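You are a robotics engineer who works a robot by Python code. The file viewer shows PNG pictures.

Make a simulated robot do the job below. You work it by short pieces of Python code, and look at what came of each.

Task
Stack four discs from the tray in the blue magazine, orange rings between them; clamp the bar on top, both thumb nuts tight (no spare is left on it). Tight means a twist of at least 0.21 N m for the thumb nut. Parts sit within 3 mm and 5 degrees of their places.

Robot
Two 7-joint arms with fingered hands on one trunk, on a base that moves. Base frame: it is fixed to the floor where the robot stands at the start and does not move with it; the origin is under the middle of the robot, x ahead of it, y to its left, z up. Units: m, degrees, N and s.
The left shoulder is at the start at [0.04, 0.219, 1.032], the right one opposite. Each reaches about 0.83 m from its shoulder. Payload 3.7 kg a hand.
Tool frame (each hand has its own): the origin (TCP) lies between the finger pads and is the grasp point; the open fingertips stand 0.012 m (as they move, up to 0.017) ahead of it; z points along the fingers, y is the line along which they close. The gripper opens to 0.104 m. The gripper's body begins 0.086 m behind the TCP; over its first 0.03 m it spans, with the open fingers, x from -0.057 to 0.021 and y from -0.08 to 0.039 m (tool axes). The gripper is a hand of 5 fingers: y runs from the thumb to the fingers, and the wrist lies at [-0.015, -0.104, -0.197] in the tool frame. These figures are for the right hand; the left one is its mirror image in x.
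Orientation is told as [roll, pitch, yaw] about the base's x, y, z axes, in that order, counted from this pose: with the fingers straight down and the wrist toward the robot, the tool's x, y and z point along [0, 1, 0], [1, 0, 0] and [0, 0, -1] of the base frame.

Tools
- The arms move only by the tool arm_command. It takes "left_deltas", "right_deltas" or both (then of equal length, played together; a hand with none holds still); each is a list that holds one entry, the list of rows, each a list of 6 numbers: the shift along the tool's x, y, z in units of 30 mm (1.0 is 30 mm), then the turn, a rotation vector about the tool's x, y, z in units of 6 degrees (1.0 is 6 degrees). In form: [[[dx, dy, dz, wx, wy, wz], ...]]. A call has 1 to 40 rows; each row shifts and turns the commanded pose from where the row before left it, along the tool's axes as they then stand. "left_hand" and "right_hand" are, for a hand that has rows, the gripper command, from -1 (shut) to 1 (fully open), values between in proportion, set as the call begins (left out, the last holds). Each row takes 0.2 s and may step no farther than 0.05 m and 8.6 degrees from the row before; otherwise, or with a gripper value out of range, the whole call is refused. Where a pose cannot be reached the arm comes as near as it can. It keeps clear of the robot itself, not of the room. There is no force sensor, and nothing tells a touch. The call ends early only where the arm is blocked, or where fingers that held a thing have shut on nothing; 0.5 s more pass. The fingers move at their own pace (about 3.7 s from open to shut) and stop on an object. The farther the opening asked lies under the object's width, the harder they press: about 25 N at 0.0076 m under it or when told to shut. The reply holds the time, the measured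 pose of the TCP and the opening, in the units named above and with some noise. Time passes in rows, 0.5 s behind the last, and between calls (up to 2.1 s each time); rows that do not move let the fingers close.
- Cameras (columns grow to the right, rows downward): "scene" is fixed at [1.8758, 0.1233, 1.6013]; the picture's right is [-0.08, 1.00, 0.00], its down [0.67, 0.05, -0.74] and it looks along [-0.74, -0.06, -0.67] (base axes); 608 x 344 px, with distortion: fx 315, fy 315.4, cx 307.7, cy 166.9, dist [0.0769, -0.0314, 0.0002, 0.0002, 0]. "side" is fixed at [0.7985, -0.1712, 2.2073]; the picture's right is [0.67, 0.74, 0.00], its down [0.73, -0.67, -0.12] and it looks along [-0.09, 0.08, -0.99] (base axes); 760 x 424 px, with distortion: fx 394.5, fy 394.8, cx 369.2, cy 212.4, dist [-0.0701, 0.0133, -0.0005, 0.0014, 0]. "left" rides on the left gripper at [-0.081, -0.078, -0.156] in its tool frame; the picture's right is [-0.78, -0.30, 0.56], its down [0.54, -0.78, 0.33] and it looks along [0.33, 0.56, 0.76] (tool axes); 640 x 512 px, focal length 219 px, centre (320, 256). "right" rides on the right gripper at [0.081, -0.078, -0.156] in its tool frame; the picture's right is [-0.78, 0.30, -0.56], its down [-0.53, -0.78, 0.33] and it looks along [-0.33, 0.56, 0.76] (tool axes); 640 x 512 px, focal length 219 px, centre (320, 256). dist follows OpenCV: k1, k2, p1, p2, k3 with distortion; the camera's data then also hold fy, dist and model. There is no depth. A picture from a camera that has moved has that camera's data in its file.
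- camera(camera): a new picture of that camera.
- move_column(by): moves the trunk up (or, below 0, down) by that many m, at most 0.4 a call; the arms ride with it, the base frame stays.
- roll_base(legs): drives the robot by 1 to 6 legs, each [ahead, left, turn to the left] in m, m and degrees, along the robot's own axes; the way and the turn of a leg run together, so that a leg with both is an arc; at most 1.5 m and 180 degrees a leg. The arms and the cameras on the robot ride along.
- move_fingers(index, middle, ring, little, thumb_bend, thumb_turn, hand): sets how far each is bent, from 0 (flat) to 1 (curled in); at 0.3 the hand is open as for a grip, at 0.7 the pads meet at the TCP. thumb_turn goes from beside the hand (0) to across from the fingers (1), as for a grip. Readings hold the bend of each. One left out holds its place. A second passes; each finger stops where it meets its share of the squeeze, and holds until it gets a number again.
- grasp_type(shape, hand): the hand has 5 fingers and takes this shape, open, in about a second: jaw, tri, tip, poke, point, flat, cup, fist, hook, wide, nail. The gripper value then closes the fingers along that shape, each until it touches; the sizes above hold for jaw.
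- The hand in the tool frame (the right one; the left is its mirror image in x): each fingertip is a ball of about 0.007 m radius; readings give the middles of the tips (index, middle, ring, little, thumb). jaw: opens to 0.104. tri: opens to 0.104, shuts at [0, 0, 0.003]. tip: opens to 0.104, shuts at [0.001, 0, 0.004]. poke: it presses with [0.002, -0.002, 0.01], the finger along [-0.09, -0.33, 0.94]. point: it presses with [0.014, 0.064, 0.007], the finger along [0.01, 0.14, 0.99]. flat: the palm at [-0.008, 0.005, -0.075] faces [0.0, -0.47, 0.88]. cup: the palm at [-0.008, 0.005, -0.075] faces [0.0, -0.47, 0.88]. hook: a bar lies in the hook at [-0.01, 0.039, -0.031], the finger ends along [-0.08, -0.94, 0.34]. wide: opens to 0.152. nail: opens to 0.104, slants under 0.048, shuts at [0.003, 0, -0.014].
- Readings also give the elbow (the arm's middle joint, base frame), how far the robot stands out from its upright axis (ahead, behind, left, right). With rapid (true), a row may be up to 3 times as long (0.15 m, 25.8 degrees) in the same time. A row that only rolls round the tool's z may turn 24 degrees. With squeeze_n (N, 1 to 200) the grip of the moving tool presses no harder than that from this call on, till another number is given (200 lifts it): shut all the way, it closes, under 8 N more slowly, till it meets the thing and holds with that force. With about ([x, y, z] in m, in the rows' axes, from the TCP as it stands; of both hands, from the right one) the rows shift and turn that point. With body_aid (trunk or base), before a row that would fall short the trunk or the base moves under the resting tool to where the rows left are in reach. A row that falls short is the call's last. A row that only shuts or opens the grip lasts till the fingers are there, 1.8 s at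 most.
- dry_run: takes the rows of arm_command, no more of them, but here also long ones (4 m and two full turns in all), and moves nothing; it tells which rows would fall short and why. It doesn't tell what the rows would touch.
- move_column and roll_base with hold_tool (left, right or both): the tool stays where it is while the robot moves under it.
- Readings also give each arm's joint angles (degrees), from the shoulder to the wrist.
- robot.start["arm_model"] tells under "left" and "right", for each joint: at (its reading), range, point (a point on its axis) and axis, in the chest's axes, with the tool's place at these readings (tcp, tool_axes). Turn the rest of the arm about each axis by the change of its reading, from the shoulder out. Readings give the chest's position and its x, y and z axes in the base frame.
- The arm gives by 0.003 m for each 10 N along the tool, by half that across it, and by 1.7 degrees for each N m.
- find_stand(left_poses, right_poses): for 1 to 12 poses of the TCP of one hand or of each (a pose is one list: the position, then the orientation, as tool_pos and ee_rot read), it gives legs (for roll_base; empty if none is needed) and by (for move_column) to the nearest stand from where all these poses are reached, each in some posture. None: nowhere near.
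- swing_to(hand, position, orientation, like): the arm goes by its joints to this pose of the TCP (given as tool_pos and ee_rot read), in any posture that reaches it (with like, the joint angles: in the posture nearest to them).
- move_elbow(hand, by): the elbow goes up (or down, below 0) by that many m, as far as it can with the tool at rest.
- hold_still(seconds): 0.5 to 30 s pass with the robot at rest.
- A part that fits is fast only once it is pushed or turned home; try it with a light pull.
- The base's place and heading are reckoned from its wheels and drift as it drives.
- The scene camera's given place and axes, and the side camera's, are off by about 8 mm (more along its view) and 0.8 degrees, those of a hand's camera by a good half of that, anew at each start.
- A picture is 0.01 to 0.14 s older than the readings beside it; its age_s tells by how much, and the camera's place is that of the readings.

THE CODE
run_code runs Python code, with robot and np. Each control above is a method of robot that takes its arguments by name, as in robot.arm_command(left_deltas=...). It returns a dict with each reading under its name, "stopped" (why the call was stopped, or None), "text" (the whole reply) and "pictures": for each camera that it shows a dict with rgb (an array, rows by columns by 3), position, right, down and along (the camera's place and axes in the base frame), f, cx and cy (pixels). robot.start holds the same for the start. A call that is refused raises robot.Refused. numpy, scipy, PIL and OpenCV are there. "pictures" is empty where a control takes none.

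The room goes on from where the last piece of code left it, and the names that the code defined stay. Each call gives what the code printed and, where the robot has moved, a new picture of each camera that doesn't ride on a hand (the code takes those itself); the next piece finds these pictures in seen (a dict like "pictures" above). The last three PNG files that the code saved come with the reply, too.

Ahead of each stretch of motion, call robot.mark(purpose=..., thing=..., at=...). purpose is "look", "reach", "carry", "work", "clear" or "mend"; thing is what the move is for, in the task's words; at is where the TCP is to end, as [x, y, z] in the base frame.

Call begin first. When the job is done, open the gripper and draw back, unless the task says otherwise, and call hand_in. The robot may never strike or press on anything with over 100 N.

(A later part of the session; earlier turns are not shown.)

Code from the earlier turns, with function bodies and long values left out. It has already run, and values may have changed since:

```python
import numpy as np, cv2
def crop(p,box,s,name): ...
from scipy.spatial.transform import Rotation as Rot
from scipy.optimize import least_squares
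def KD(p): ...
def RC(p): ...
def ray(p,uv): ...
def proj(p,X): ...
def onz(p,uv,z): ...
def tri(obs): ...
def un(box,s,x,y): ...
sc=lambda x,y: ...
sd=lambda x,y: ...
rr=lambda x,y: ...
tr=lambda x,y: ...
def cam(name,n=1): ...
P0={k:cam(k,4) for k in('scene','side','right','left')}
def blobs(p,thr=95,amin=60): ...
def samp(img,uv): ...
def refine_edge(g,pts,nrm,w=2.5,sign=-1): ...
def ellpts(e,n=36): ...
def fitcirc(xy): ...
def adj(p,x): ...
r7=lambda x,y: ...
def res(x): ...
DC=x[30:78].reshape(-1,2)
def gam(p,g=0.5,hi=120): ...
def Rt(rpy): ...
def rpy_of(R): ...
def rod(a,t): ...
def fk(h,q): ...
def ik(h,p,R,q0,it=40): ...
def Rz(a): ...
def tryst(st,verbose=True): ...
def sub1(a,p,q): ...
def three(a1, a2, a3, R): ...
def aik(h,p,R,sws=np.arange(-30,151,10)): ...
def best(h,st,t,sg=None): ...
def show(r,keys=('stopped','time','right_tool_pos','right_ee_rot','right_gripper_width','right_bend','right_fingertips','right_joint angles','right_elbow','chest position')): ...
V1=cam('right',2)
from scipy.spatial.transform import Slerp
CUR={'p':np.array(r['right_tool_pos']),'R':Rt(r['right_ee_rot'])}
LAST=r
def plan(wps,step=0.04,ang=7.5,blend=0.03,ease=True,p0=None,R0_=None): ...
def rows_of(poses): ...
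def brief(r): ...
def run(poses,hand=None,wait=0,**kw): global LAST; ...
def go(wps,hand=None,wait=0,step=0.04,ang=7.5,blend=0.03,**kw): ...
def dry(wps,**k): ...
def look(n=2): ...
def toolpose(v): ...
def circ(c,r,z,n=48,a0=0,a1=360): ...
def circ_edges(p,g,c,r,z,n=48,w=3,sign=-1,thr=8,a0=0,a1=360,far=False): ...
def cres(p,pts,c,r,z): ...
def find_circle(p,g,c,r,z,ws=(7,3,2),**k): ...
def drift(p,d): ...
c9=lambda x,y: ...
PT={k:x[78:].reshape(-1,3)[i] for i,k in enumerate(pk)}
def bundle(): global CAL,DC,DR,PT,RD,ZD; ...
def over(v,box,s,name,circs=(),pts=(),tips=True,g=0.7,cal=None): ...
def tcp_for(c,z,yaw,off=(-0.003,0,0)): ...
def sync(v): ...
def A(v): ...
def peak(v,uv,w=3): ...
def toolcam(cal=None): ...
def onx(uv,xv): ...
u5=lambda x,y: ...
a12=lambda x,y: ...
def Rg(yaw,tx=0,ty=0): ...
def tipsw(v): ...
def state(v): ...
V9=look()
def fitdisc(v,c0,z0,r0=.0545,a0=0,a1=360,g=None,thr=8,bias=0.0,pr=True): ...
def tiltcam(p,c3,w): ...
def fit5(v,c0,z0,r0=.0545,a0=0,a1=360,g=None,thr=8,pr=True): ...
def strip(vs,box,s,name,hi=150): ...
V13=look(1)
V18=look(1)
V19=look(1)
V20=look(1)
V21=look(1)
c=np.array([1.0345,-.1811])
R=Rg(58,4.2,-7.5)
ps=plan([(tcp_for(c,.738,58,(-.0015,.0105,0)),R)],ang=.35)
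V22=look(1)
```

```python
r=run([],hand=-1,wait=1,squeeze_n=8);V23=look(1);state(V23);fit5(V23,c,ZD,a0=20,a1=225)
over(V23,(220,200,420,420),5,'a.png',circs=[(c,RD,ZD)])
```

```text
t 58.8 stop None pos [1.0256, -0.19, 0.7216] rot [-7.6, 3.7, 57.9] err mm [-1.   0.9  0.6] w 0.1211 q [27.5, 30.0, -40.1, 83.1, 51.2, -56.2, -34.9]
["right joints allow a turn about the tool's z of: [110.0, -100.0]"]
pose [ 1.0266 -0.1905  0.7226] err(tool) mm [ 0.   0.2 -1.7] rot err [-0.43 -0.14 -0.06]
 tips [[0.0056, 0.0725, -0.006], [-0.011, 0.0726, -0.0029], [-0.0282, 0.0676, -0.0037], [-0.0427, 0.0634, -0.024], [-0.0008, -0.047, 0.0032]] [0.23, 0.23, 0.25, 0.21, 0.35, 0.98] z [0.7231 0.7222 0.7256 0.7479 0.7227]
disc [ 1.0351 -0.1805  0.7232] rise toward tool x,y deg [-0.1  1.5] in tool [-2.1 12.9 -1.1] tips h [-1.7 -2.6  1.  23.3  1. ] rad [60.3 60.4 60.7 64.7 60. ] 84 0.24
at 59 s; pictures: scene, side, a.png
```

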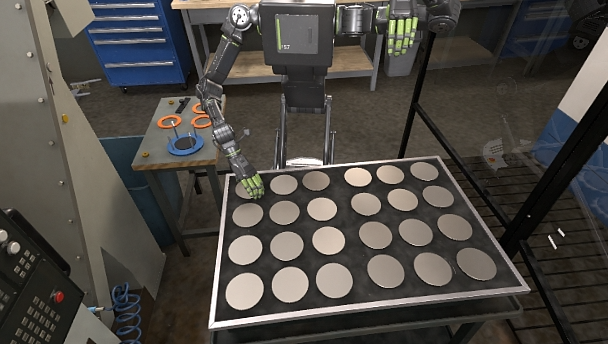

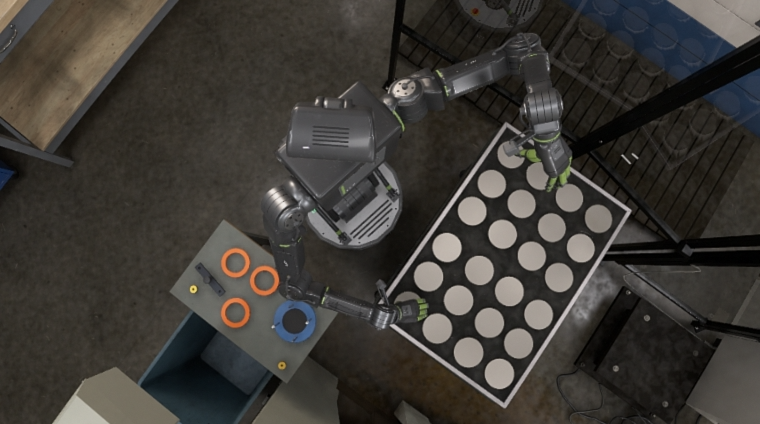

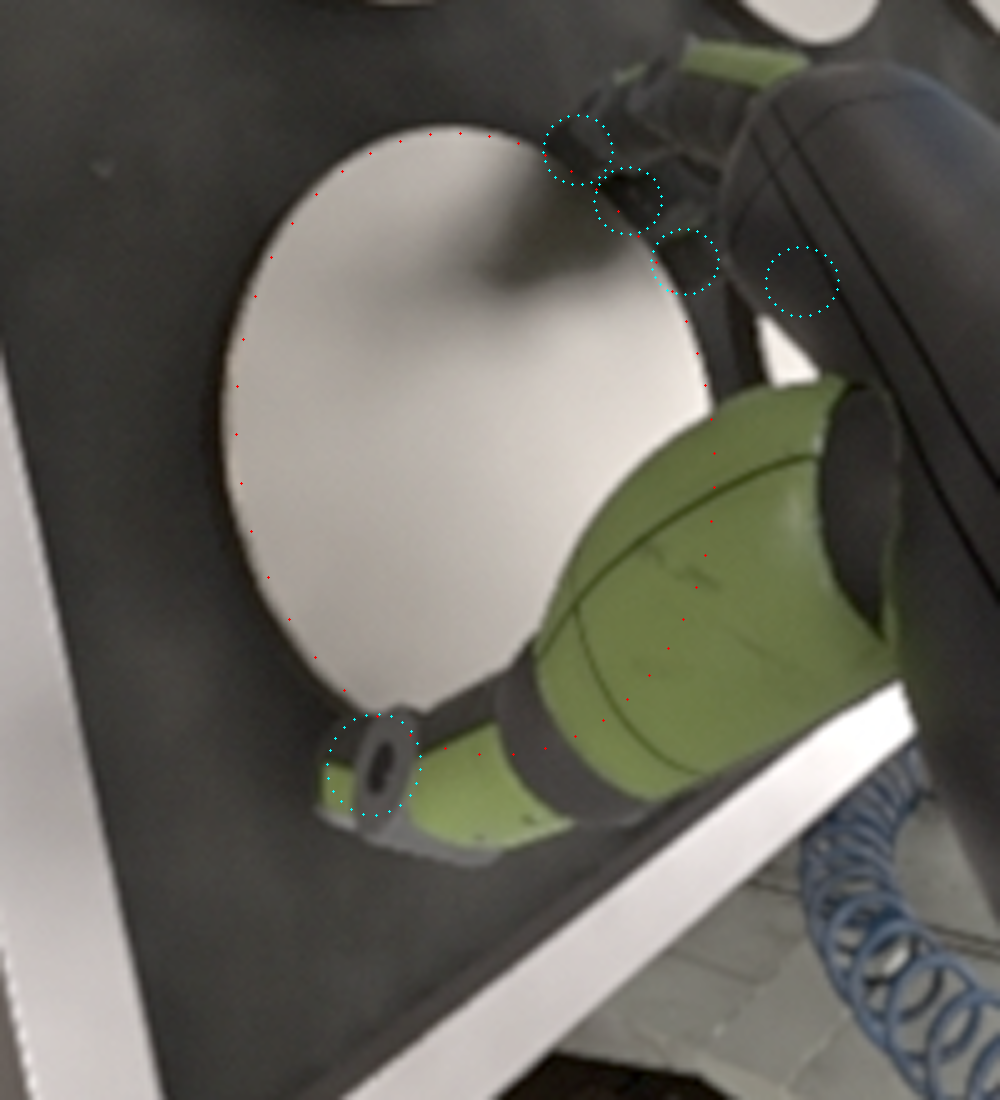

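```python
R=Rg(58,3.4,-8.0)
r=go([(CUR['p']+[0,0,-.004],R)],step=.002);V24=look(1);state(V24);fit5(V24,c,ZD,a0=20,a1=225)
r=run([],hand=-1,wait=2,squeeze_n=22);V25=look(1);state(V25);fit5(V25,c,ZD,a0=20,a1=225)
strip([V23,V24,V25],(260,310,330,390),6,'a.png');strip([V23,V24,V25],(315,200,375,275),7,'b.png',110)
```

```text
t 59.5 stop None pos [1.0265, -0.189, 0.7211] rot [-7.9, 3.2, 57.8] err mm [-0.1  1.9  4.1] w 0.1225 q [27.3, 30.1, -40.0, 83.0, 51.5, -55.6, -35.3]
["right joints allow a turn about the tool's z of: [100.0, -100.0]"]
pose [ 1.0271 -0.1896  0.7222] err(tool) mm [-0.5  1.1 -5.3] rot err [-0.2   0.08  0.01]
 tips [[0.0058, 0.0711, -0.0065], [-0.0113, 0.0711, -0.0023], [-0.0277, 0.0659, -0.0026], [-0.0433, 0.0625, -0.0224], [-0.0008, -0.0478, 0.0029]] [0.24, 0.24, 0.26, 0.22, 0.33, 0.98] z [0.7239 0.7221 0.7249 0.7469 0.7221]
disc [ 1.0357 -0.1801  0.7216] rise toward tool x,y deg [-0.1  2.2] in tool [-2.2 12.6  0.2] tips h [ 0.1 -1.7  1.3 23.2  2.8] rad [59.4 59.2 59.1 64.4 60.4] 79 0.22
t 60.2 stop None pos [1.0268, -0.1914, 0.7219] rot [-8.0, 3.6, 57.8] err mm [ 0.2 -0.5  4.9] w 0.1214 q [27.3, 30.1, -40.1, 83.2, 51.0, -55.9, -35.0]
["right joints allow a turn about the tool's z of: [100.0, -100.0]"]
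pose [ 1.0261 -0.1906  0.7223] err(tool) mm [-0.1 -0.3 -5.4] rot err [ 0.27 -0.09 -0.15]
 tips [[0.0058, 0.0711, -0.0065], [-0.0112, 0.0707, -0.0025], [-0.0284, 0.0657, -0.0044], [-0.0433, 0.0625, -0.0224], [0.0, -0.0464, 0.0032]] [0.24, 0.24, 0.26, 0.22, 0.35, 0.98] z [0.7234 0.7218 0.7265 0.7465 0.7221]
disc [ 1.0344 -0.1807  0.7232] rise toward tool x,y deg [0.2 1. ] in tool [-2.  12.7 -1.4] tips h [-0.9 -2.4  2.4 22.5  0. ] rad [59.1 58.7 59.2 64.2 59.3] 79 0.26
at 60 s; pictures: scene, side, a.png, b.png
```

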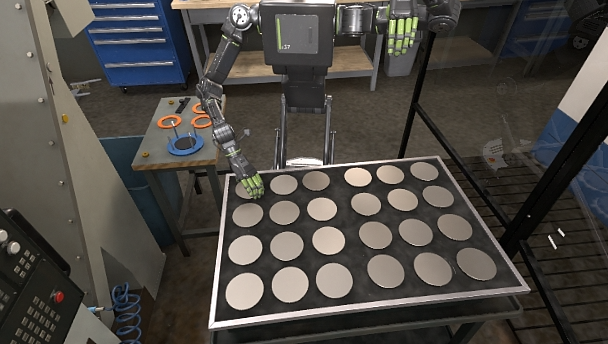

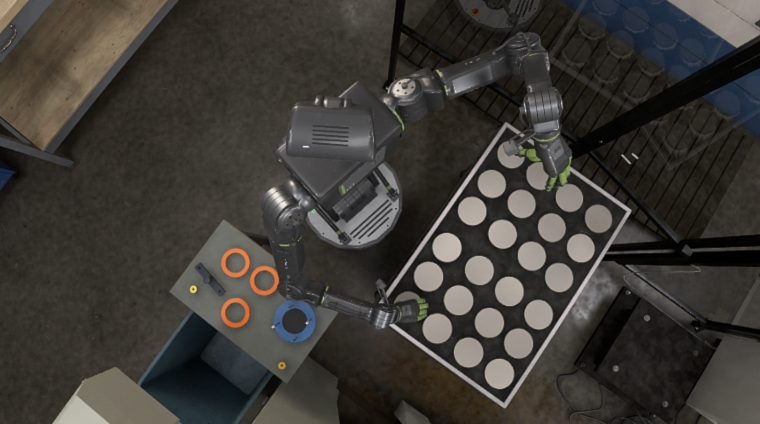

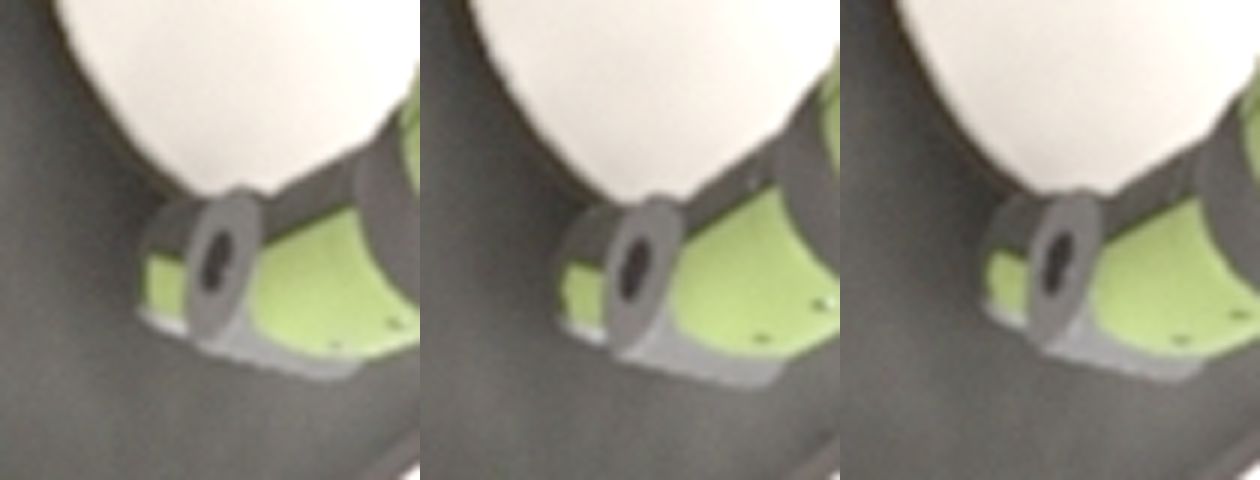

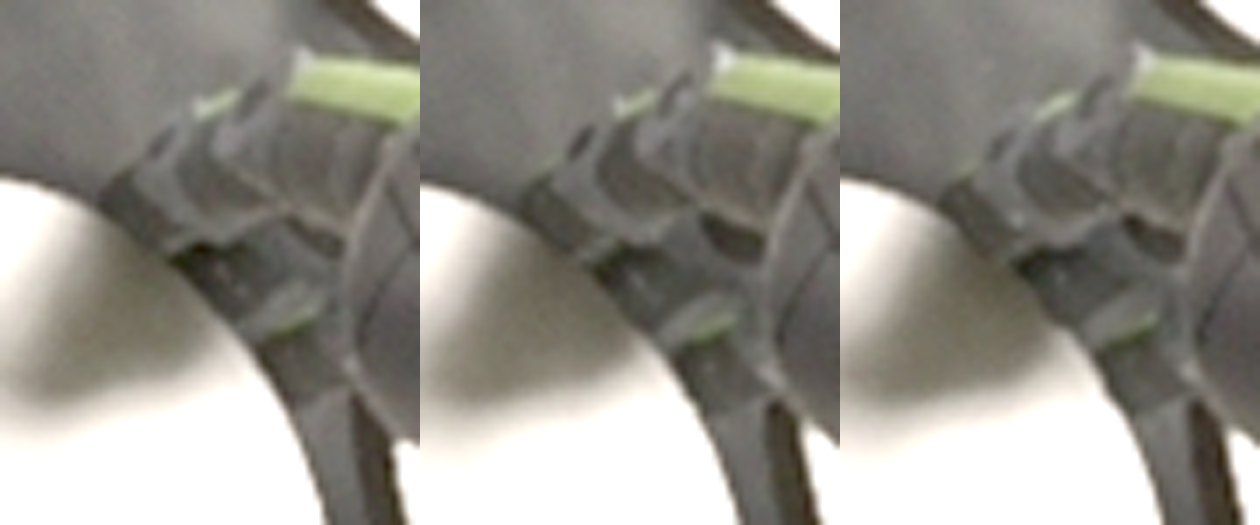

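```python
robot.mark(purpose='carry',thing='first disc',at=[0.7915,-0.521,0.75])
try:
    r=go([(CUR['p']+[0,0,.017],CUR['R'])],step=.004)
except RuntimeError as e: show(LAST)
V26=look(1);state(V26);fit5(V26,c,ZD+.008,a0=20,a1=225)
strip([V24,V25,V26],(260,310,330,390),6,'a.png');strip([V24,V25,V26],(315,200,375,275),7,'b.png',110)
over(V26,(220,200,420,420),5,'c.png',circs=[(c,RD,ZD)])
```

```text
t 61.9 stop None pos [1.0263, -0.193, 0.7319] rot [-7.9, 3.5, 58.0] err mm [-0.3 -2.1 -2.1] w 0.106 q [27.5, 31.0, -39.7, 85.6, 51.2, -57.4, -33.7]
["right joints allow a turn about the tool's z of: [110.0, -120.0]"]
pose [ 1.0255 -0.1915  0.7332] err(tool) mm [ 0.7 -1.   0.8] rot err [ 0.05  0.2  -0.14]
 tips [[0.0075, 0.0709, -0.0064], [-0.0112, 0.0707, -0.0025], [-0.0284, 0.0657, -0.0044], [-0.0433, 0.0625, -0.0224], [-0.0002, -0.0457, 0.0035]] [0.24, 0.23, 0.26, 0.22, 0.37, 0.98] z [0.7342 0.7329 0.7374 0.7574 0.7325]
disc [ 1.0338 -0.181   0.7333] rise toward tool x,y deg [1.  1.2] in tool [-1.5 13.3 -0.8] tips h [-0.5 -1.5  3.4 23.7  0.4] rad [58.6 58.2 58.9 63.8 59.1] 79 0.25
at 62 s; pictures: scene, side, a.png, b.png, c.png
```

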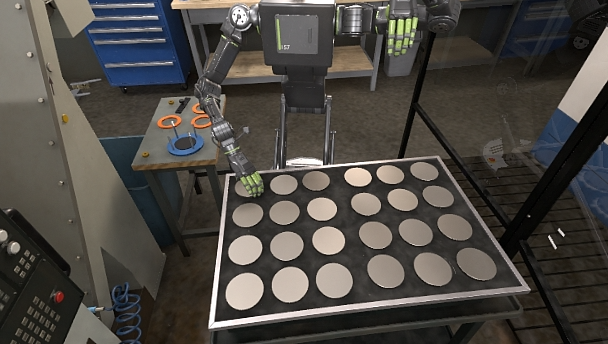

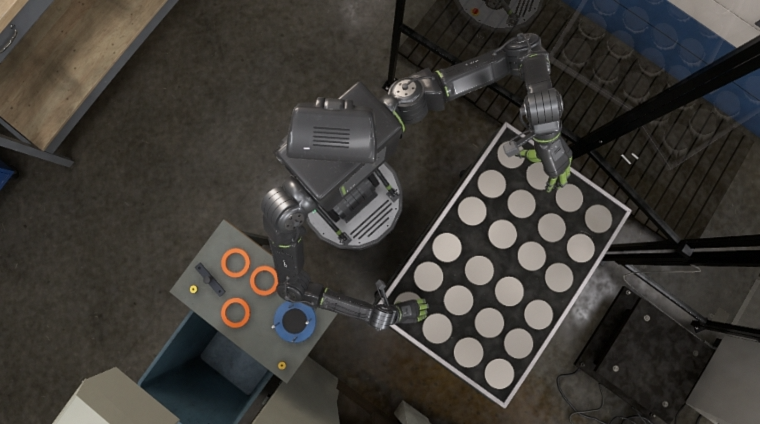

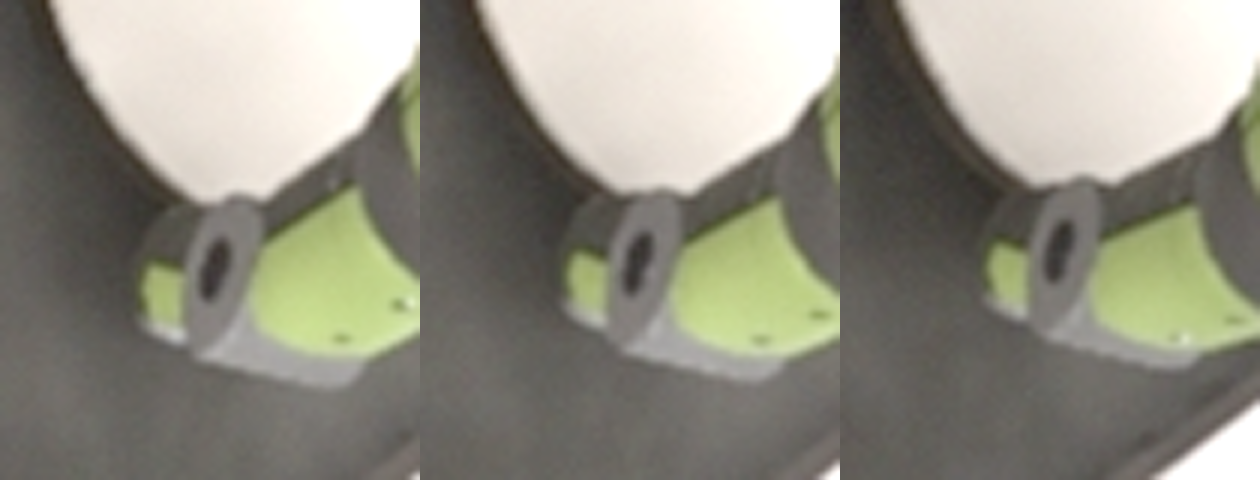

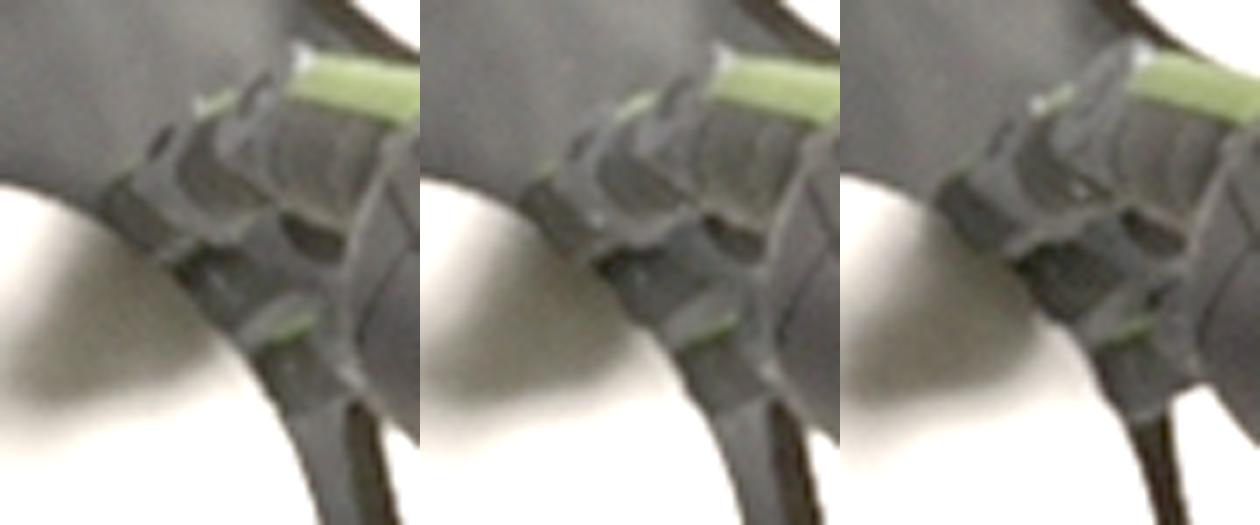

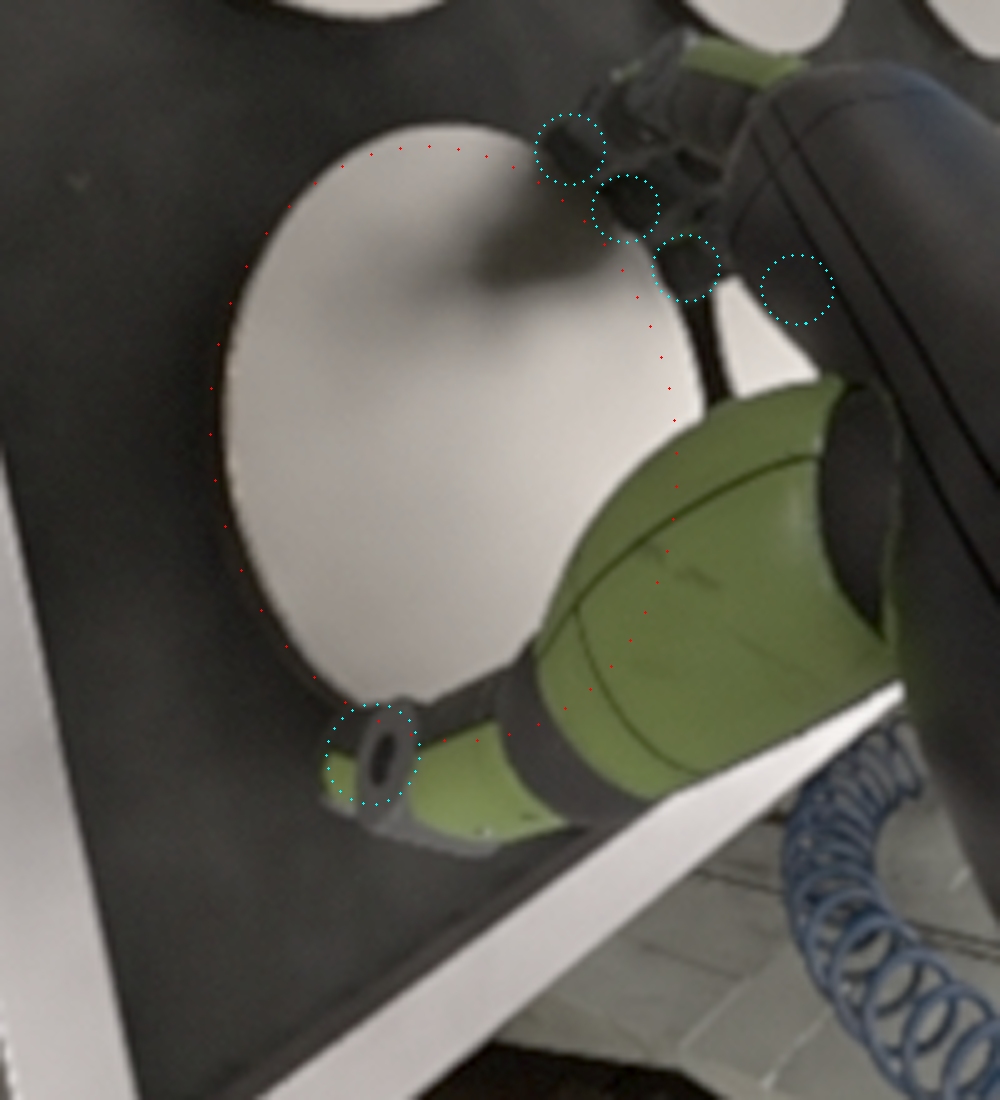

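```python
V27=look(1)
LAST=robot.hold_still(seconds=3);brief(LAST)
V28=look(1);state(V28);fit5(V27,c,ZD+.008,a0=20,a1=225);fit5(V28,c,ZD+.008,a0=20,a1=225)
strip([V26,V27,V28],(260,310,330,390),6,'a.png');strip([V26,V27,V28],(315,200,375,275),7,'b.png',110)
```

```text
t 64.9 stop None pos [1.0264, -0.1931, 0.7315] rot [-7.8, 3.4, 57.9] err mm [-0.2 -2.2 -2.5] w 0.1061 q [27.5, 31.0, -39.7, 85.5, 51.2, -57.4, -33.7]
pose [ 1.0257 -0.1916  0.7327] err(tool) mm [ 0.6 -1.   1.3] rot err [ 0.07  0.21 -0.13]
 tips [[0.0055, 0.0714, -0.0057], [-0.0112, 0.0707, -0.0025], [-0.0265, 0.0658, -0.0034], [-0.0433, 0.0625, -0.0224], [-0.0002, -0.0457, 0.0035]] [0.23, 0.23, 0.26, 0.22, 0.37, 0.98] z [0.7333 0.7324 0.7357 0.757  0.7321]
disc [ 1.0339 -0.1809  0.7332] rise toward tool x,y deg [1.  1.3] in tool [-1.6 13.3 -0.6] tips h [-0.5 -1.4  3.5 23.7  0.6] rad [58.6 58.2 58.9 63.8 59.2] 79 0.25
disc [ 1.0347 -0.1808  0.7318] rise toward tool x,y deg [2.  1.7] in tool [-1.8 13.9  0.3] tips h [-0.5 -0.7  3.2 25.   1.9] rad [58.2 57.6 57.5 63.  59.7] 79 0.32
at 65 s; pictures: scene, side, a.png, b.png
```

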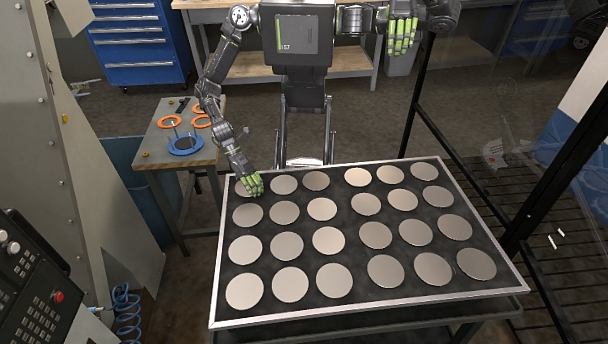

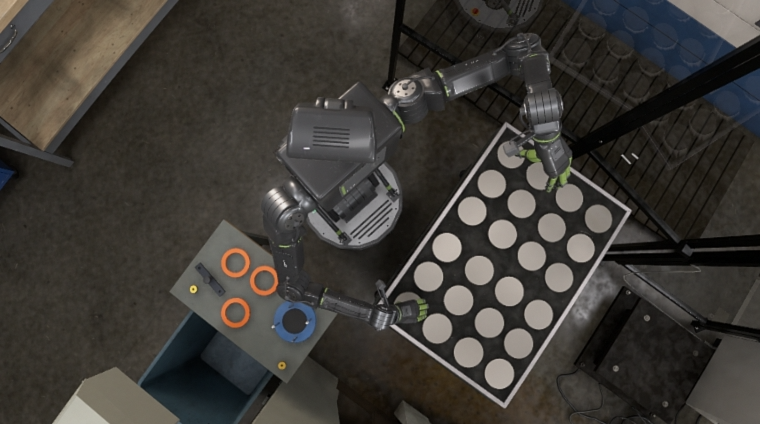

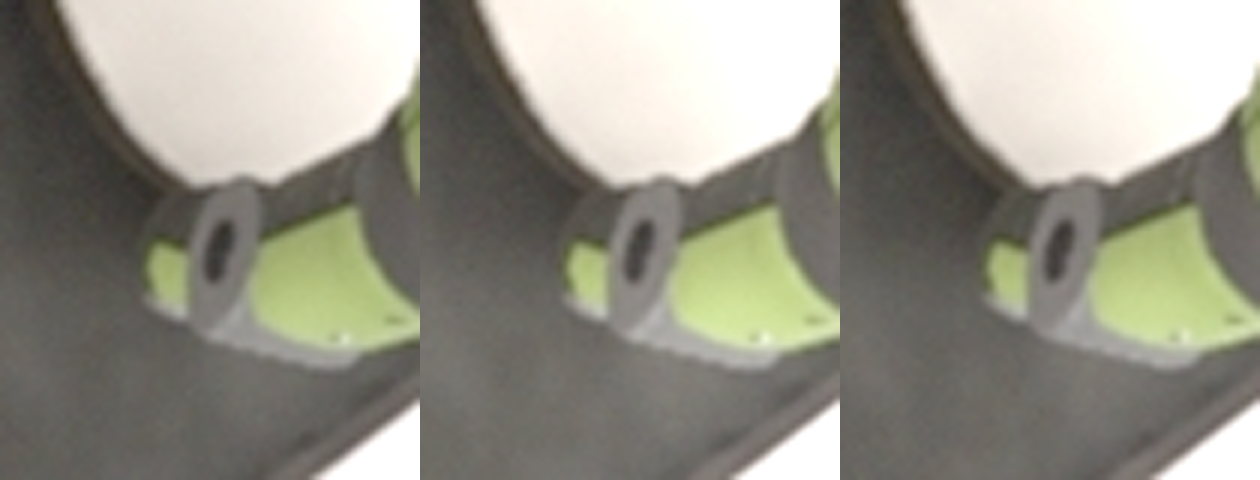

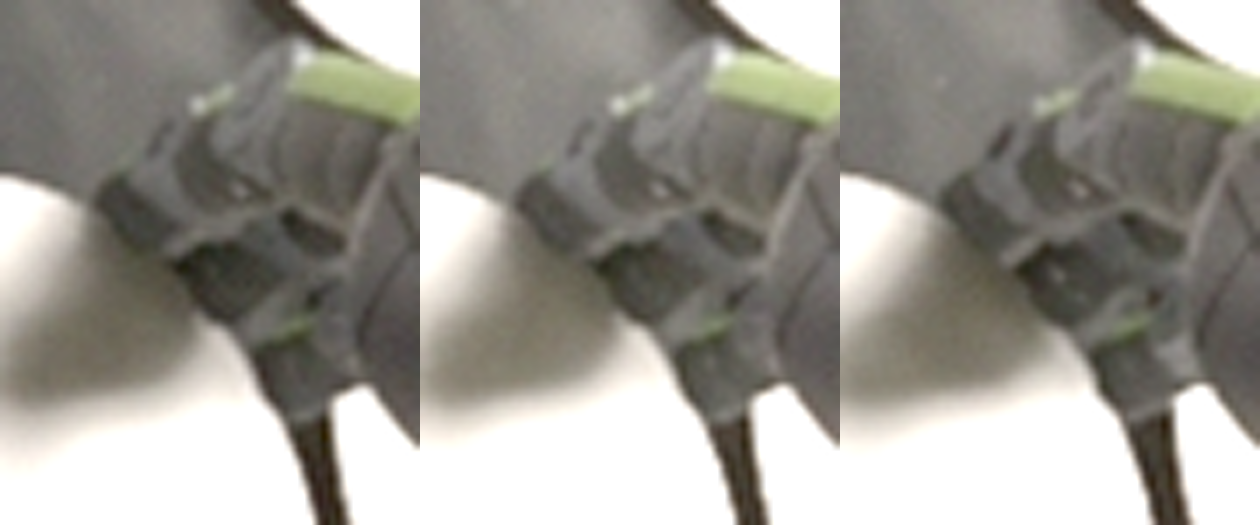

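```python
def rimdiff(va,vb,c3,r0=.0545):
    p=A(va);out=[]
    for a in range(10,215,15):
        e=[]
        for v in(va,vb):
            pts=circ_edges(p,v['rgb'].mean(2),c3[:2],r0,c3[2],n=12,w=4,a0=a,a1=a+15,thr=3)
            e.append(np.median(cres(p,pts,c3[:2],r0,c3[2])) if len(pts) else np.nan)
        out.append(e[1]-e[0])
    return np.round(out,2)
c3=fitdisc(V27,c,ZD+.01,a0=20,a1=225)
print(rimdiff(V27,V26,c3));print(rimdiff(V27,V28,c3));print(-rimdiff(V27,V25,c3))
blue=lambda v:v['rgb'][...,2]-v['rgb'][...,0]
MC=(PT['studA']+PT['studB'])[:2]/2;print(MC,(PT['postC']+PT['postD'])[:2]/2)
obs=[]
for v in(V1,P0['side'],P0['scene']):
    p=A(v);f1=find_circle(p,blue(v),MC,.047,.735,sign=1,thr=4,ws=(3,2));f2=find_circle(p,blue(v),MC,.081,.732,sign=-1,thr=4,ws=(3,2));print(f1[0],f1[1],f2[0],f2[1]);obs.append((p,f1[2],f2[2]))
for k in(1,2):
    s=least_squares(lambda x:np.concatenate([cres(o[0],o[k],x[:2],x[2],x[3]) for o in obs]),np.r_[MC,.06,.735],x_scale=.001);print(s.x)
```

```text
circle [ 1.033  -0.1814  0.735 ] n 63 rms 0.3
[ 0.   -0.02 -0.03  0.69  0.07 -0.01  0.   -0.    0.01  0.   -0.   -0.    0.01  0.03]
[-0.41 -0.23 -0.21  1.15  0.22  0.18  0.   -0.18 -0.47 -0.7  -0.36 -0.35 -0.67 -0.37]
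[-0.75 -0.54 -0.39 -0.95  0.1   0.42  0.65  0.61  0.53  0.49  0.03  0.14 -0.09 -0.28]
[ 0.7914 -0.5231] [ 0.7919 -0.5234]
[ 0.7913 -0.524 ] 0.04552347971061397 [ 0.7913 -0.5236] 0.07836778101599864
[ 0.7922 -0.5235] 0.045247397784547595 [ 0.792 -0.523] 0.07777075996485866
[ 0.7901 -0.5244] 0.045624533985329056 [ 0.7919 -0.5235] 0.07897394762392848
[ 0.7914 -0.5235  0.0454  0.7362]
[ 0.7914 -0.5236  0.0784  0.7316]
at 65 s; pictures: none, as the robot has not moved
```

```python
def smooth(poses,n):
    """resample a dense pose list to n rows with a soft start and stop"""
    P_=np.array([CUR['p']]+[p for p,R in poses]);sl=Slerp(np.arange(len(P_)),Rot.from_matrix([CUR['R']]+[R for p,R in poses]))
    w=np.minimum(1,np.minimum(np.arange(n)+.7,n-np.arange(n)-.3)/3.5);t=np.minimum(np.cumsum(w)/w.sum()*(len(P_)-1),len(P_)-1)
    return [(np.array([np.interp(a,np.arange(len(P_)),P_[:,k]) for k in range(3)]),sl(a).as_matrix()) for a in t]
def glide(wps,step=.03,ang=6,blend=.04,**kw):
    d=plan([(w[0],w[1],(w[2] if len(w)>2 else step)/10) for w in wps],step/10,ang/10,blend,ease=False)
    return run(smooth(d,int(np.ceil(len(d)/10+3.2))),**kw)
MC=np.array([.7925,-.5235]);YM=19.6;OFF=(-.0017,.0135,0)
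Rm=Rg(YM,3.4,-9.0)
r=glide([(CUR['p']+[-.01,-.012,.06],Rg(55,3.4,-8.3)),(np.r_[tcp_for(MC,0,YM,OFF)[:2]+[.09,.135],.846],Rg(32,3.4,-9)),(tcp_for(MC,.843,YM,OFF),Rm)],step=.035)
V29=look(2);state(V29);fit5(V29,MC,.843,a0=-20,a1=187)
crop(V29,(160,180,420,440),4,'a.png');strip([V27,V28,V29],(315,200,375,275),7,'b.png',110)
```

```text
t 65.9 stop stopped in row 3 (right hand): the held thing left the tool; the commanded pose is now the measured one pos [1.0214, -0.2004, 0.7696] rot [-8.2, 3.2, 55.7] err mm [242.2 326.  -73.4] w 0.06 q [27.4, 34.3, -37.8, 93.0, 50.4, -61.7, -27.9]
["right joints allow a turn about the tool's z of: [120.0, -160.0]", 'stopped in row 3 (right hand): the held thing left the tool; the commanded pose is now the measured one']
Traceback (most recent call last):
  File "code43", line 12, in <module>
    r=glide([(CUR['p']+[-.01,-.012,.06],Rg(55,3.4,-8.3)),(np.r_[tcp_for(MC,0,YM,OFF)[:2]+[.09,.135],.846],Rg(32,3.4,-9)),(tcp_for(MC,.843,YM,OFF),Rm)],step=.035)
  File "code43", line 9, in glide
    return run(smooth(d,int(np.ceil(len(d)/10+3.2))),**kw)
  File "code13", line 43, in run
    if r['stopped']: raise RuntimeError(r['stopped'])
                     ^^^^^^^^^^^^^^^^^^^^^^^^^^^^^^^^
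RuntimeError: stopped in row 3 (right hand): the held thing left the tool; the commanded pose is now the measured one
at 66 s; pictures: scene, side
```

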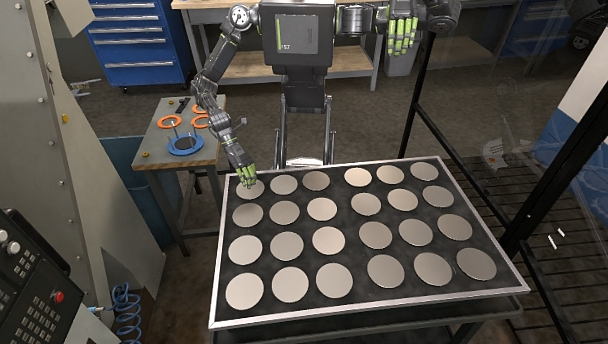

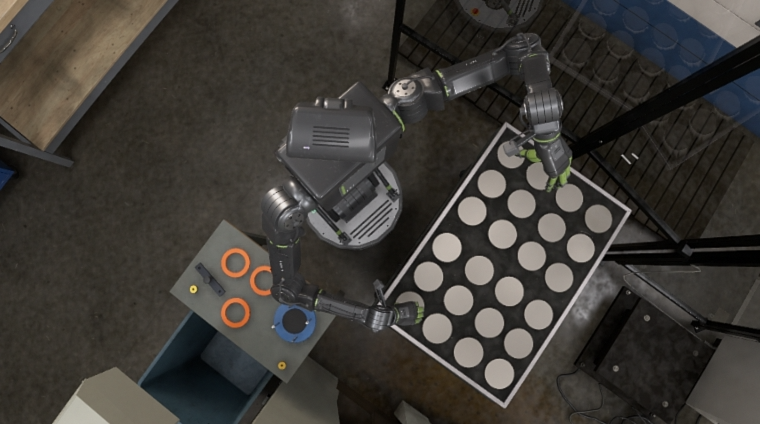

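```python
show(LAST)
V29=look(1);V30=look(1);CUR['p'],CUR['R']=toolpose(V30);state(V30)
cc=fitdisc(V30,c+[.004,.006],ZD,a0=50,a1=250)
over(V30,(160,160,440,440),4,'a.png',circs=[(c,RD,ZD),(DC[10],RD,ZD),(DC[3],RD,ZD),(DC[7],RD,ZD)],tips=False)
```

```text
stopped stopped in row 3 (right hand): the held thing left the tool; the commanded pose is now the measured one
time 65.9
right_tool_pos [1.0214, -0.2004, 0.7696]
right_ee_rot [-8.2, 3.2, 55.7]
right_gripper_width 0.06
right_bend [0.33, 0.37, 0.3, 0.34, 0.62, 1.0]
right_fingertips [[0.0062, 0.0559, 0.0023], [-0.011, 0.0505, 0.0035], [-0.0275, 0.0595, -0.0004], [-0.0437, 0.0538, -0.0169], [-0.0002, -0.0199, 0.0029]]
right_joint angles [27.4, 34.3, -37.8, 93.0, 50.4, -61.7, -27.9]
right_elbow [0.7019, -0.4148, 0.9579]
chest position [0.5256, -0.0264, 1.1913]
pose [ 1.0203 -0.2002  0.7698] err(tool) mm [0. 0. 0.] rot err [0. 0. 0.]
 tips [[0.0062, 0.0559, 0.0023], [-0.011, 0.0505, 0.0035], [-0.0275, 0.0595, -0.0004], [-0.0437, 0.0538, -0.0169], [-0.0002, -0.0199, 0.0029]] [0.33, 0.37, 0.3, 0.34, 0.62, 1.0] z [0.7633 0.7649 0.7706 0.7896 0.7682]
circle [ 1.0374 -0.1765  0.7245] n 72 rms 0.28
at 68 s; pictures: a.png
```

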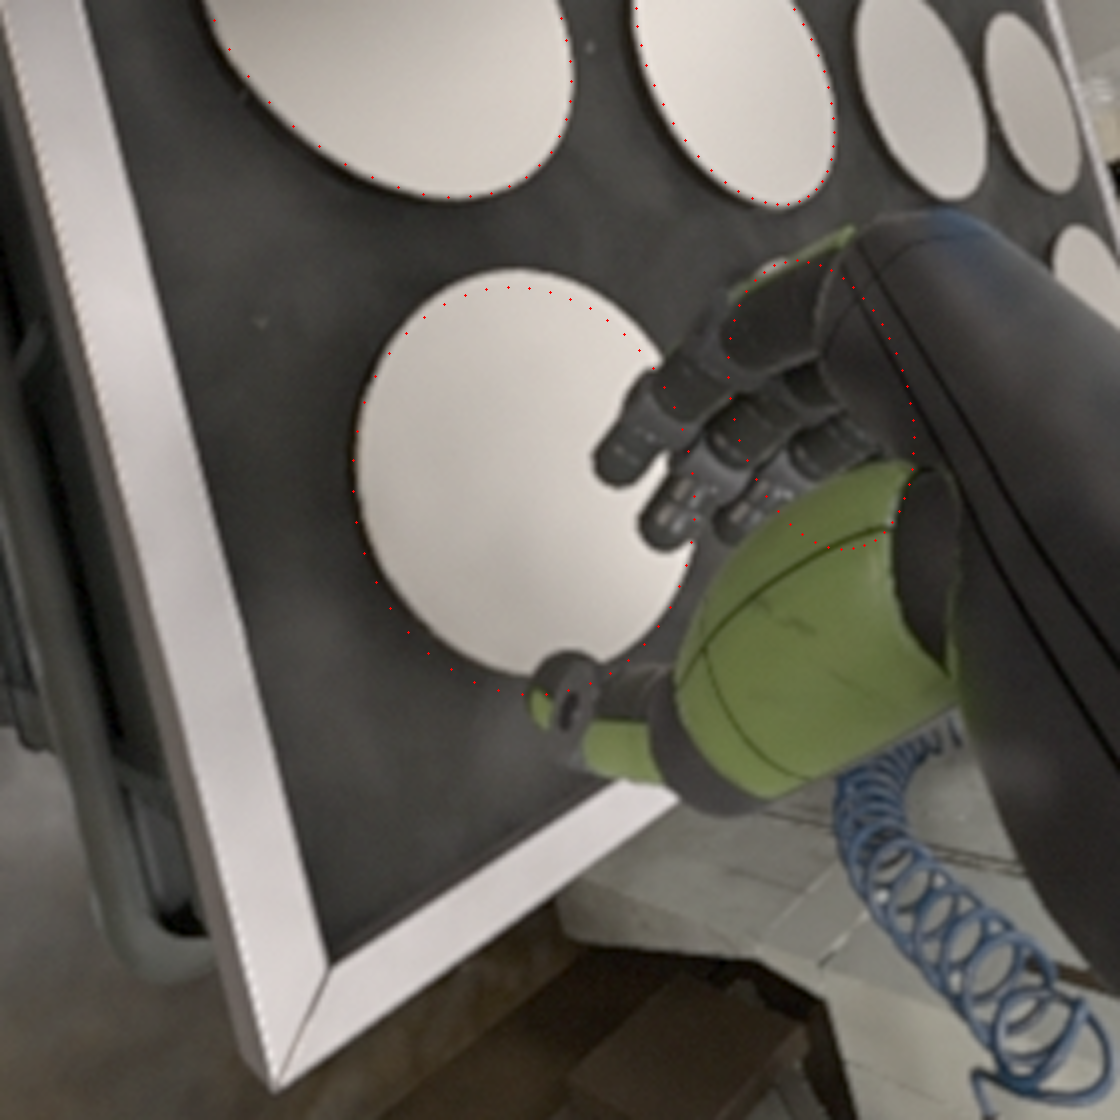

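```python
import inspect
_ls=least_squares
def least_squares_z(f,x0,**k): return _ls(lambda x:np.r_[f(x),(x[27]-.7227)/.0002],x0,**k)
least_squares=least_squares_z
try: bundle()
finally: least_squares=_ls
for v in(V9,V13,V23): fitdisc(v,c,ZD,a0=80,a1=225)
c=fitdisc(V30,cc[:2],ZD,a0=50,a1=250)[:2]
f=find_circle(A(V30),V30['rgb'].mean(2),c,.0545,ZD,a0=50,a1=250);c=f[0];print(f[:2])
R=Rg(58,3.2,-5.5);OFF=(-.0035,.0105,0)
robot.mark(purpose='mend',thing='first disc',at=list(tcp_for(c,.7215,58,OFF)))
ps=plan([(tcp_for(c,.74,58,(-.0035,.009,0)),R)],step=.0018)
ps+=plan([(tcp_for(c,.7215,58,OFF),R)],step=.005,p0=ps[-1][0],R0_=R)
r=run(ps,hand=0.74)
V31=look(1);state(V31);fit5(V31,c,ZD,a0=20,a1=225)
over(V31,(220,200,420,420),5,'a.png',circs=[(c,RD,ZD)])
```

```text
rms 0.40295539996102625 right [0.0009 0.0006 0.0018] [-0.1201  0.5558  0.1825] sd [0.0007 0.0008 0.0005] [0.067  0.0472 0.0868] drift [ 0.0052 -0.0015  0.0033] z,r 0.7227287566054589 0.05390547126666956 0.00019894628273763726 [0.1249 0.1611 0.4941 0.5722]
[[ 0.0002 -0.0001 -0.0002  0.0004 -0.0002  0.0006]
 [-0.0002 -0.0004  0.0003 -0.0006 -0.0001  0.0001]
 [-0.0001  0.0006  0.0001 -0.0003  0.0003 -0.0011]]
[[ 1.0256 -0.1847]
 [ 1.0044 -0.0512]
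 [ 1.1641 -0.1571]
 [ 1.1434 -0.029 ]
 [ 0.9726  0.0726]]
c_near_in [ 0.3272 -0.4792  0.72  ]
c_near_out [ 0.397  -0.8082  0.72  ]
c_far_out [ 0.9398 -0.6975  0.7201]
c_far_in [ 0.871  -0.3672  0.72  ]
ring1 [ 0.482  -0.5486  0.7254]
ring2 [ 0.6062 -0.5105  0.7264]
ring3 [ 0.6229 -0.6677  0.7289]
nut1 [ 0.4523 -0.7293  0.7327]
nut2 [ 0.8792 -0.6625  0.736 ]
studA [ 0.757  -0.5719  0.8232]
studB [ 0.826  -0.475   0.8225]
postC [ 0.7432 -0.4894  0.808 ]
postD [ 0.8408 -0.5579  0.8043]
circle [ 1.0361 -0.1756  0.7235] n 70 rms 0.32
circle [ 1.0356 -0.1786  0.7225] n 70 rms 0.32
circle [ 1.0339 -0.1817  0.7236] n 72 rms 0.32
circle [ 1.0378 -0.1768  0.722 ] n 72 rms 0.28
(array([ 1.0373, -0.1769]), np.float64(0.05432099716944913))
t 74.3 stop None pos [1.0286, -0.1849, 0.7204] rot [-5.4, 3.3, 57.4] err mm [-0.2 -0.9 -1.1] w 0.1328 q [28.4, 28.9, -39.9, 81.0, 53.3, -56.7, -35.5]
["right joints allow a turn about the tool's z of: [110.0, -90.0]"]
pose [ 1.0286 -0.1841  0.7203] err(tool) mm [ 0.2 -0.1  1.2] rot err [0.02 0.07 0.4 ]
 tips [[0.0059, 0.0719, -0.0066], [-0.0117, 0.0731, -0.0054], [-0.0275, 0.0735, -0.0088], [-0.0436, 0.0702, -0.0287], [0.0, -0.075, -0.0065]] [0.22, 0.22, 0.21, 0.12, 0.0, 1.0] z [0.7223 0.7227 0.7276 0.7491 0.7309]
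disc [ 1.0387 -0.1758  0.7172] rise toward tool x,y deg [-0.4  2.4] in tool [-3.8 12.6  2.8] tips h [ 2.7  2.9  7.6 29.1 17.4] rad [60.8 61.5 65.9 71.1 86.4] 84 0.19
at 74 s; pictures: scene, side, a.png
```

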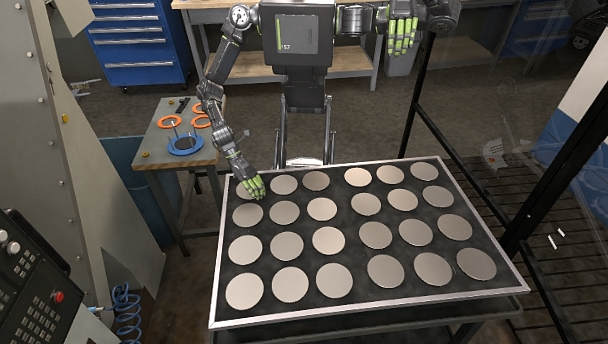

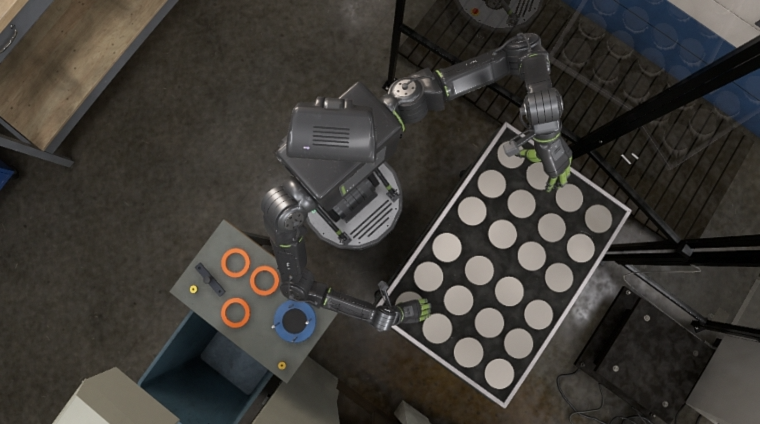

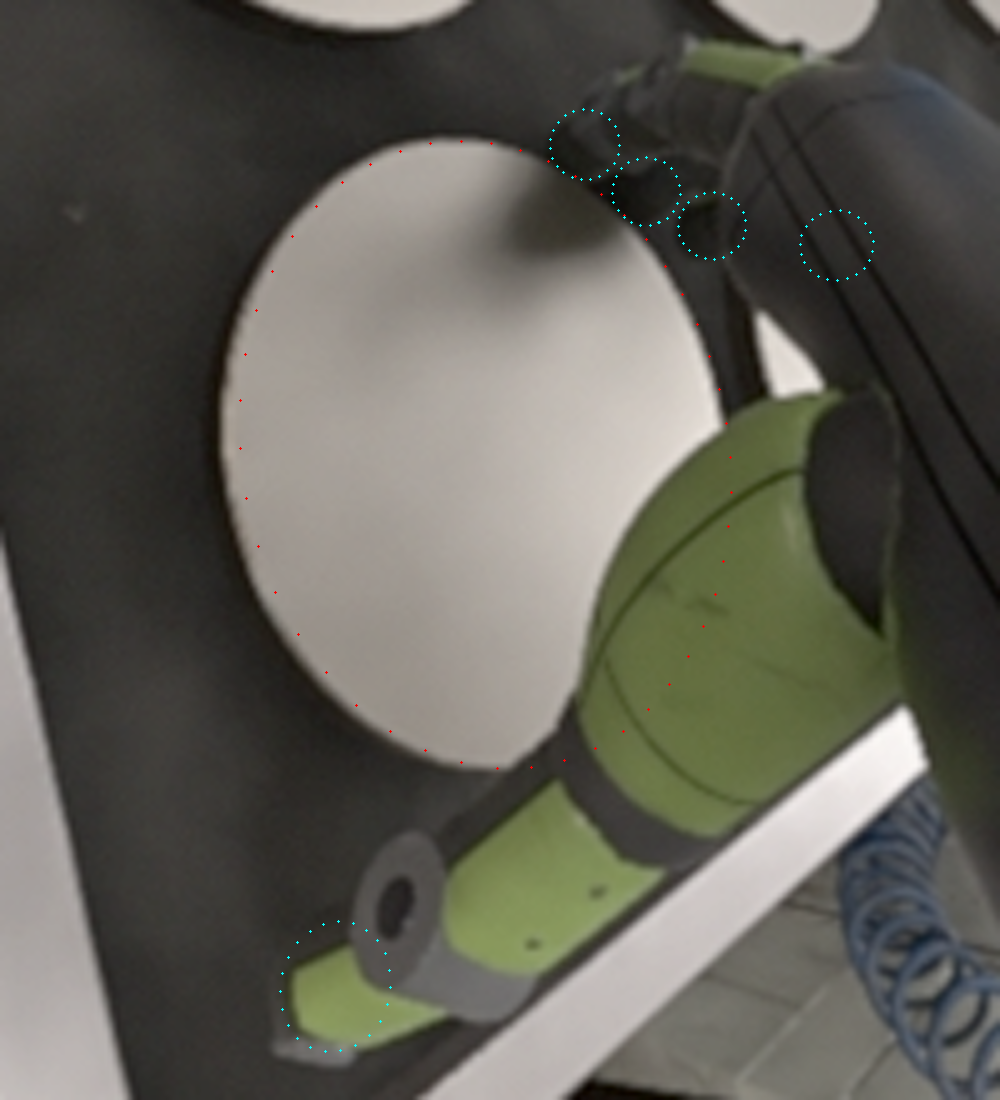

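```python
r=run([],hand=-1,wait=1,squeeze_n=8);V32=look(1);state(V32)
R=Rg(58,2.8,-5.5)
r=go([(CUR['p']+[0,0,-.003],R)],step=.003)
r=run([],hand=-1,wait=1,squeeze_n=20);V33=look(1);state(V33)
LAST=robot.move_fingers(hand='right',ring=0.15,little=0.15);brief(LAST);V34=look(1);state(V34)
strip([V32,V33,V34],(260,310,330,390),6,'a.png');strip([V32,V33,V34],(315,200,385,275),6,'b.png',110)
```

```text
t 77.0 stop None pos [1.0304, -0.1822, 0.7244] rot [-5.5, 2.4, 57.6] err mm [1.6 1.8 2.9] w 0.1135 q [28.4, 28.9, -39.7, 81.3, 53.7, -56.3, -35.6]
["right joints allow a turn about the tool's z of: [110.0, -90.0]"]
pose [ 1.0301 -0.1809  0.7245] err(tool) mm [ 0.3  3.2 -3.1] rot err [-0.73 -0.08  0.34]
 tips [[0.0063, 0.0635, 0.0002], [-0.0106, 0.0646, 0.0003], [-0.0276, 0.0632, -0.0017], [-0.042, 0.0533, -0.0166], [-0.0004, -0.0553, -0.0004]] [0.28, 0.27, 0.28, 0.34, 0.38, 0.98] z [0.7209 0.7224 0.7262 0.7428 0.7272]
t 77.7 stop None pos [1.0303, -0.1802, 0.7221] rot [-5.9, 1.7, 57.8] err mm [1.5 3.8 3.6] w 0.1119 q [28.1, 28.9, -39.6, 81.0, 54.3, -55.4, -36.6]
["right joints allow a turn about the tool's z of: [110.0, -80.0]"]
t 78.3 stop None pos [1.0301, -0.1803, 0.7224] rot [-5.9, 1.6, 57.8] err mm [1.3 3.7 3.9] w 0.0981 q [28.1, 29.0, -39.5, 81.1, 54.4, -55.4, -36.7]
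["right joints allow a turn about the tool's z of: [110.0, -80.0]"]
pose [ 1.0312 -0.1806  0.7241] err(tool) mm [-0.8  4.  -5.7] rot err [-1.18 -0.27  0.15]
 tips [[0.0063, 0.0635, 0.0002], [-0.0112, 0.0646, 0.0014], [-0.0273, 0.0614, -0.0011], [-0.0432, 0.054, -0.0171], [0.0009, -0.0538, 0.0023]] [0.28, 0.28, 0.29, 0.34, 0.37, 0.97] z [0.7215 0.722  0.7262 0.7439 0.7232]
t 79.2 stop None pos [1.0305, -0.1799, 0.725] rot [-5.7, 2.0, 57.9] err mm [1.7 4.1 6.5] w 0.103 q [28.4, 28.9, -39.7, 81.1, 54.1, -56.0, -36.3]
pose [ 1.0311 -0.1812  0.7245] err(tool) mm [-1.1  3.3 -6. ] rot err [-0.61 -0.27  0.15]
 tips [[0.0061, 0.064, 0.0012], [-0.0107, 0.0627, 0.0021], [-0.0304, 0.0791, -0.0085], [-0.0459, 0.0618, -0.0218], [0.0007, -0.0545, 0.0028]] [0.26, 0.28, 0.16, 0.22, 0.33, 0.98] z [0.7203 0.7211 0.733  0.7484 0.7237]
at 79 s; pictures: scene, side, a.png, b.png
```

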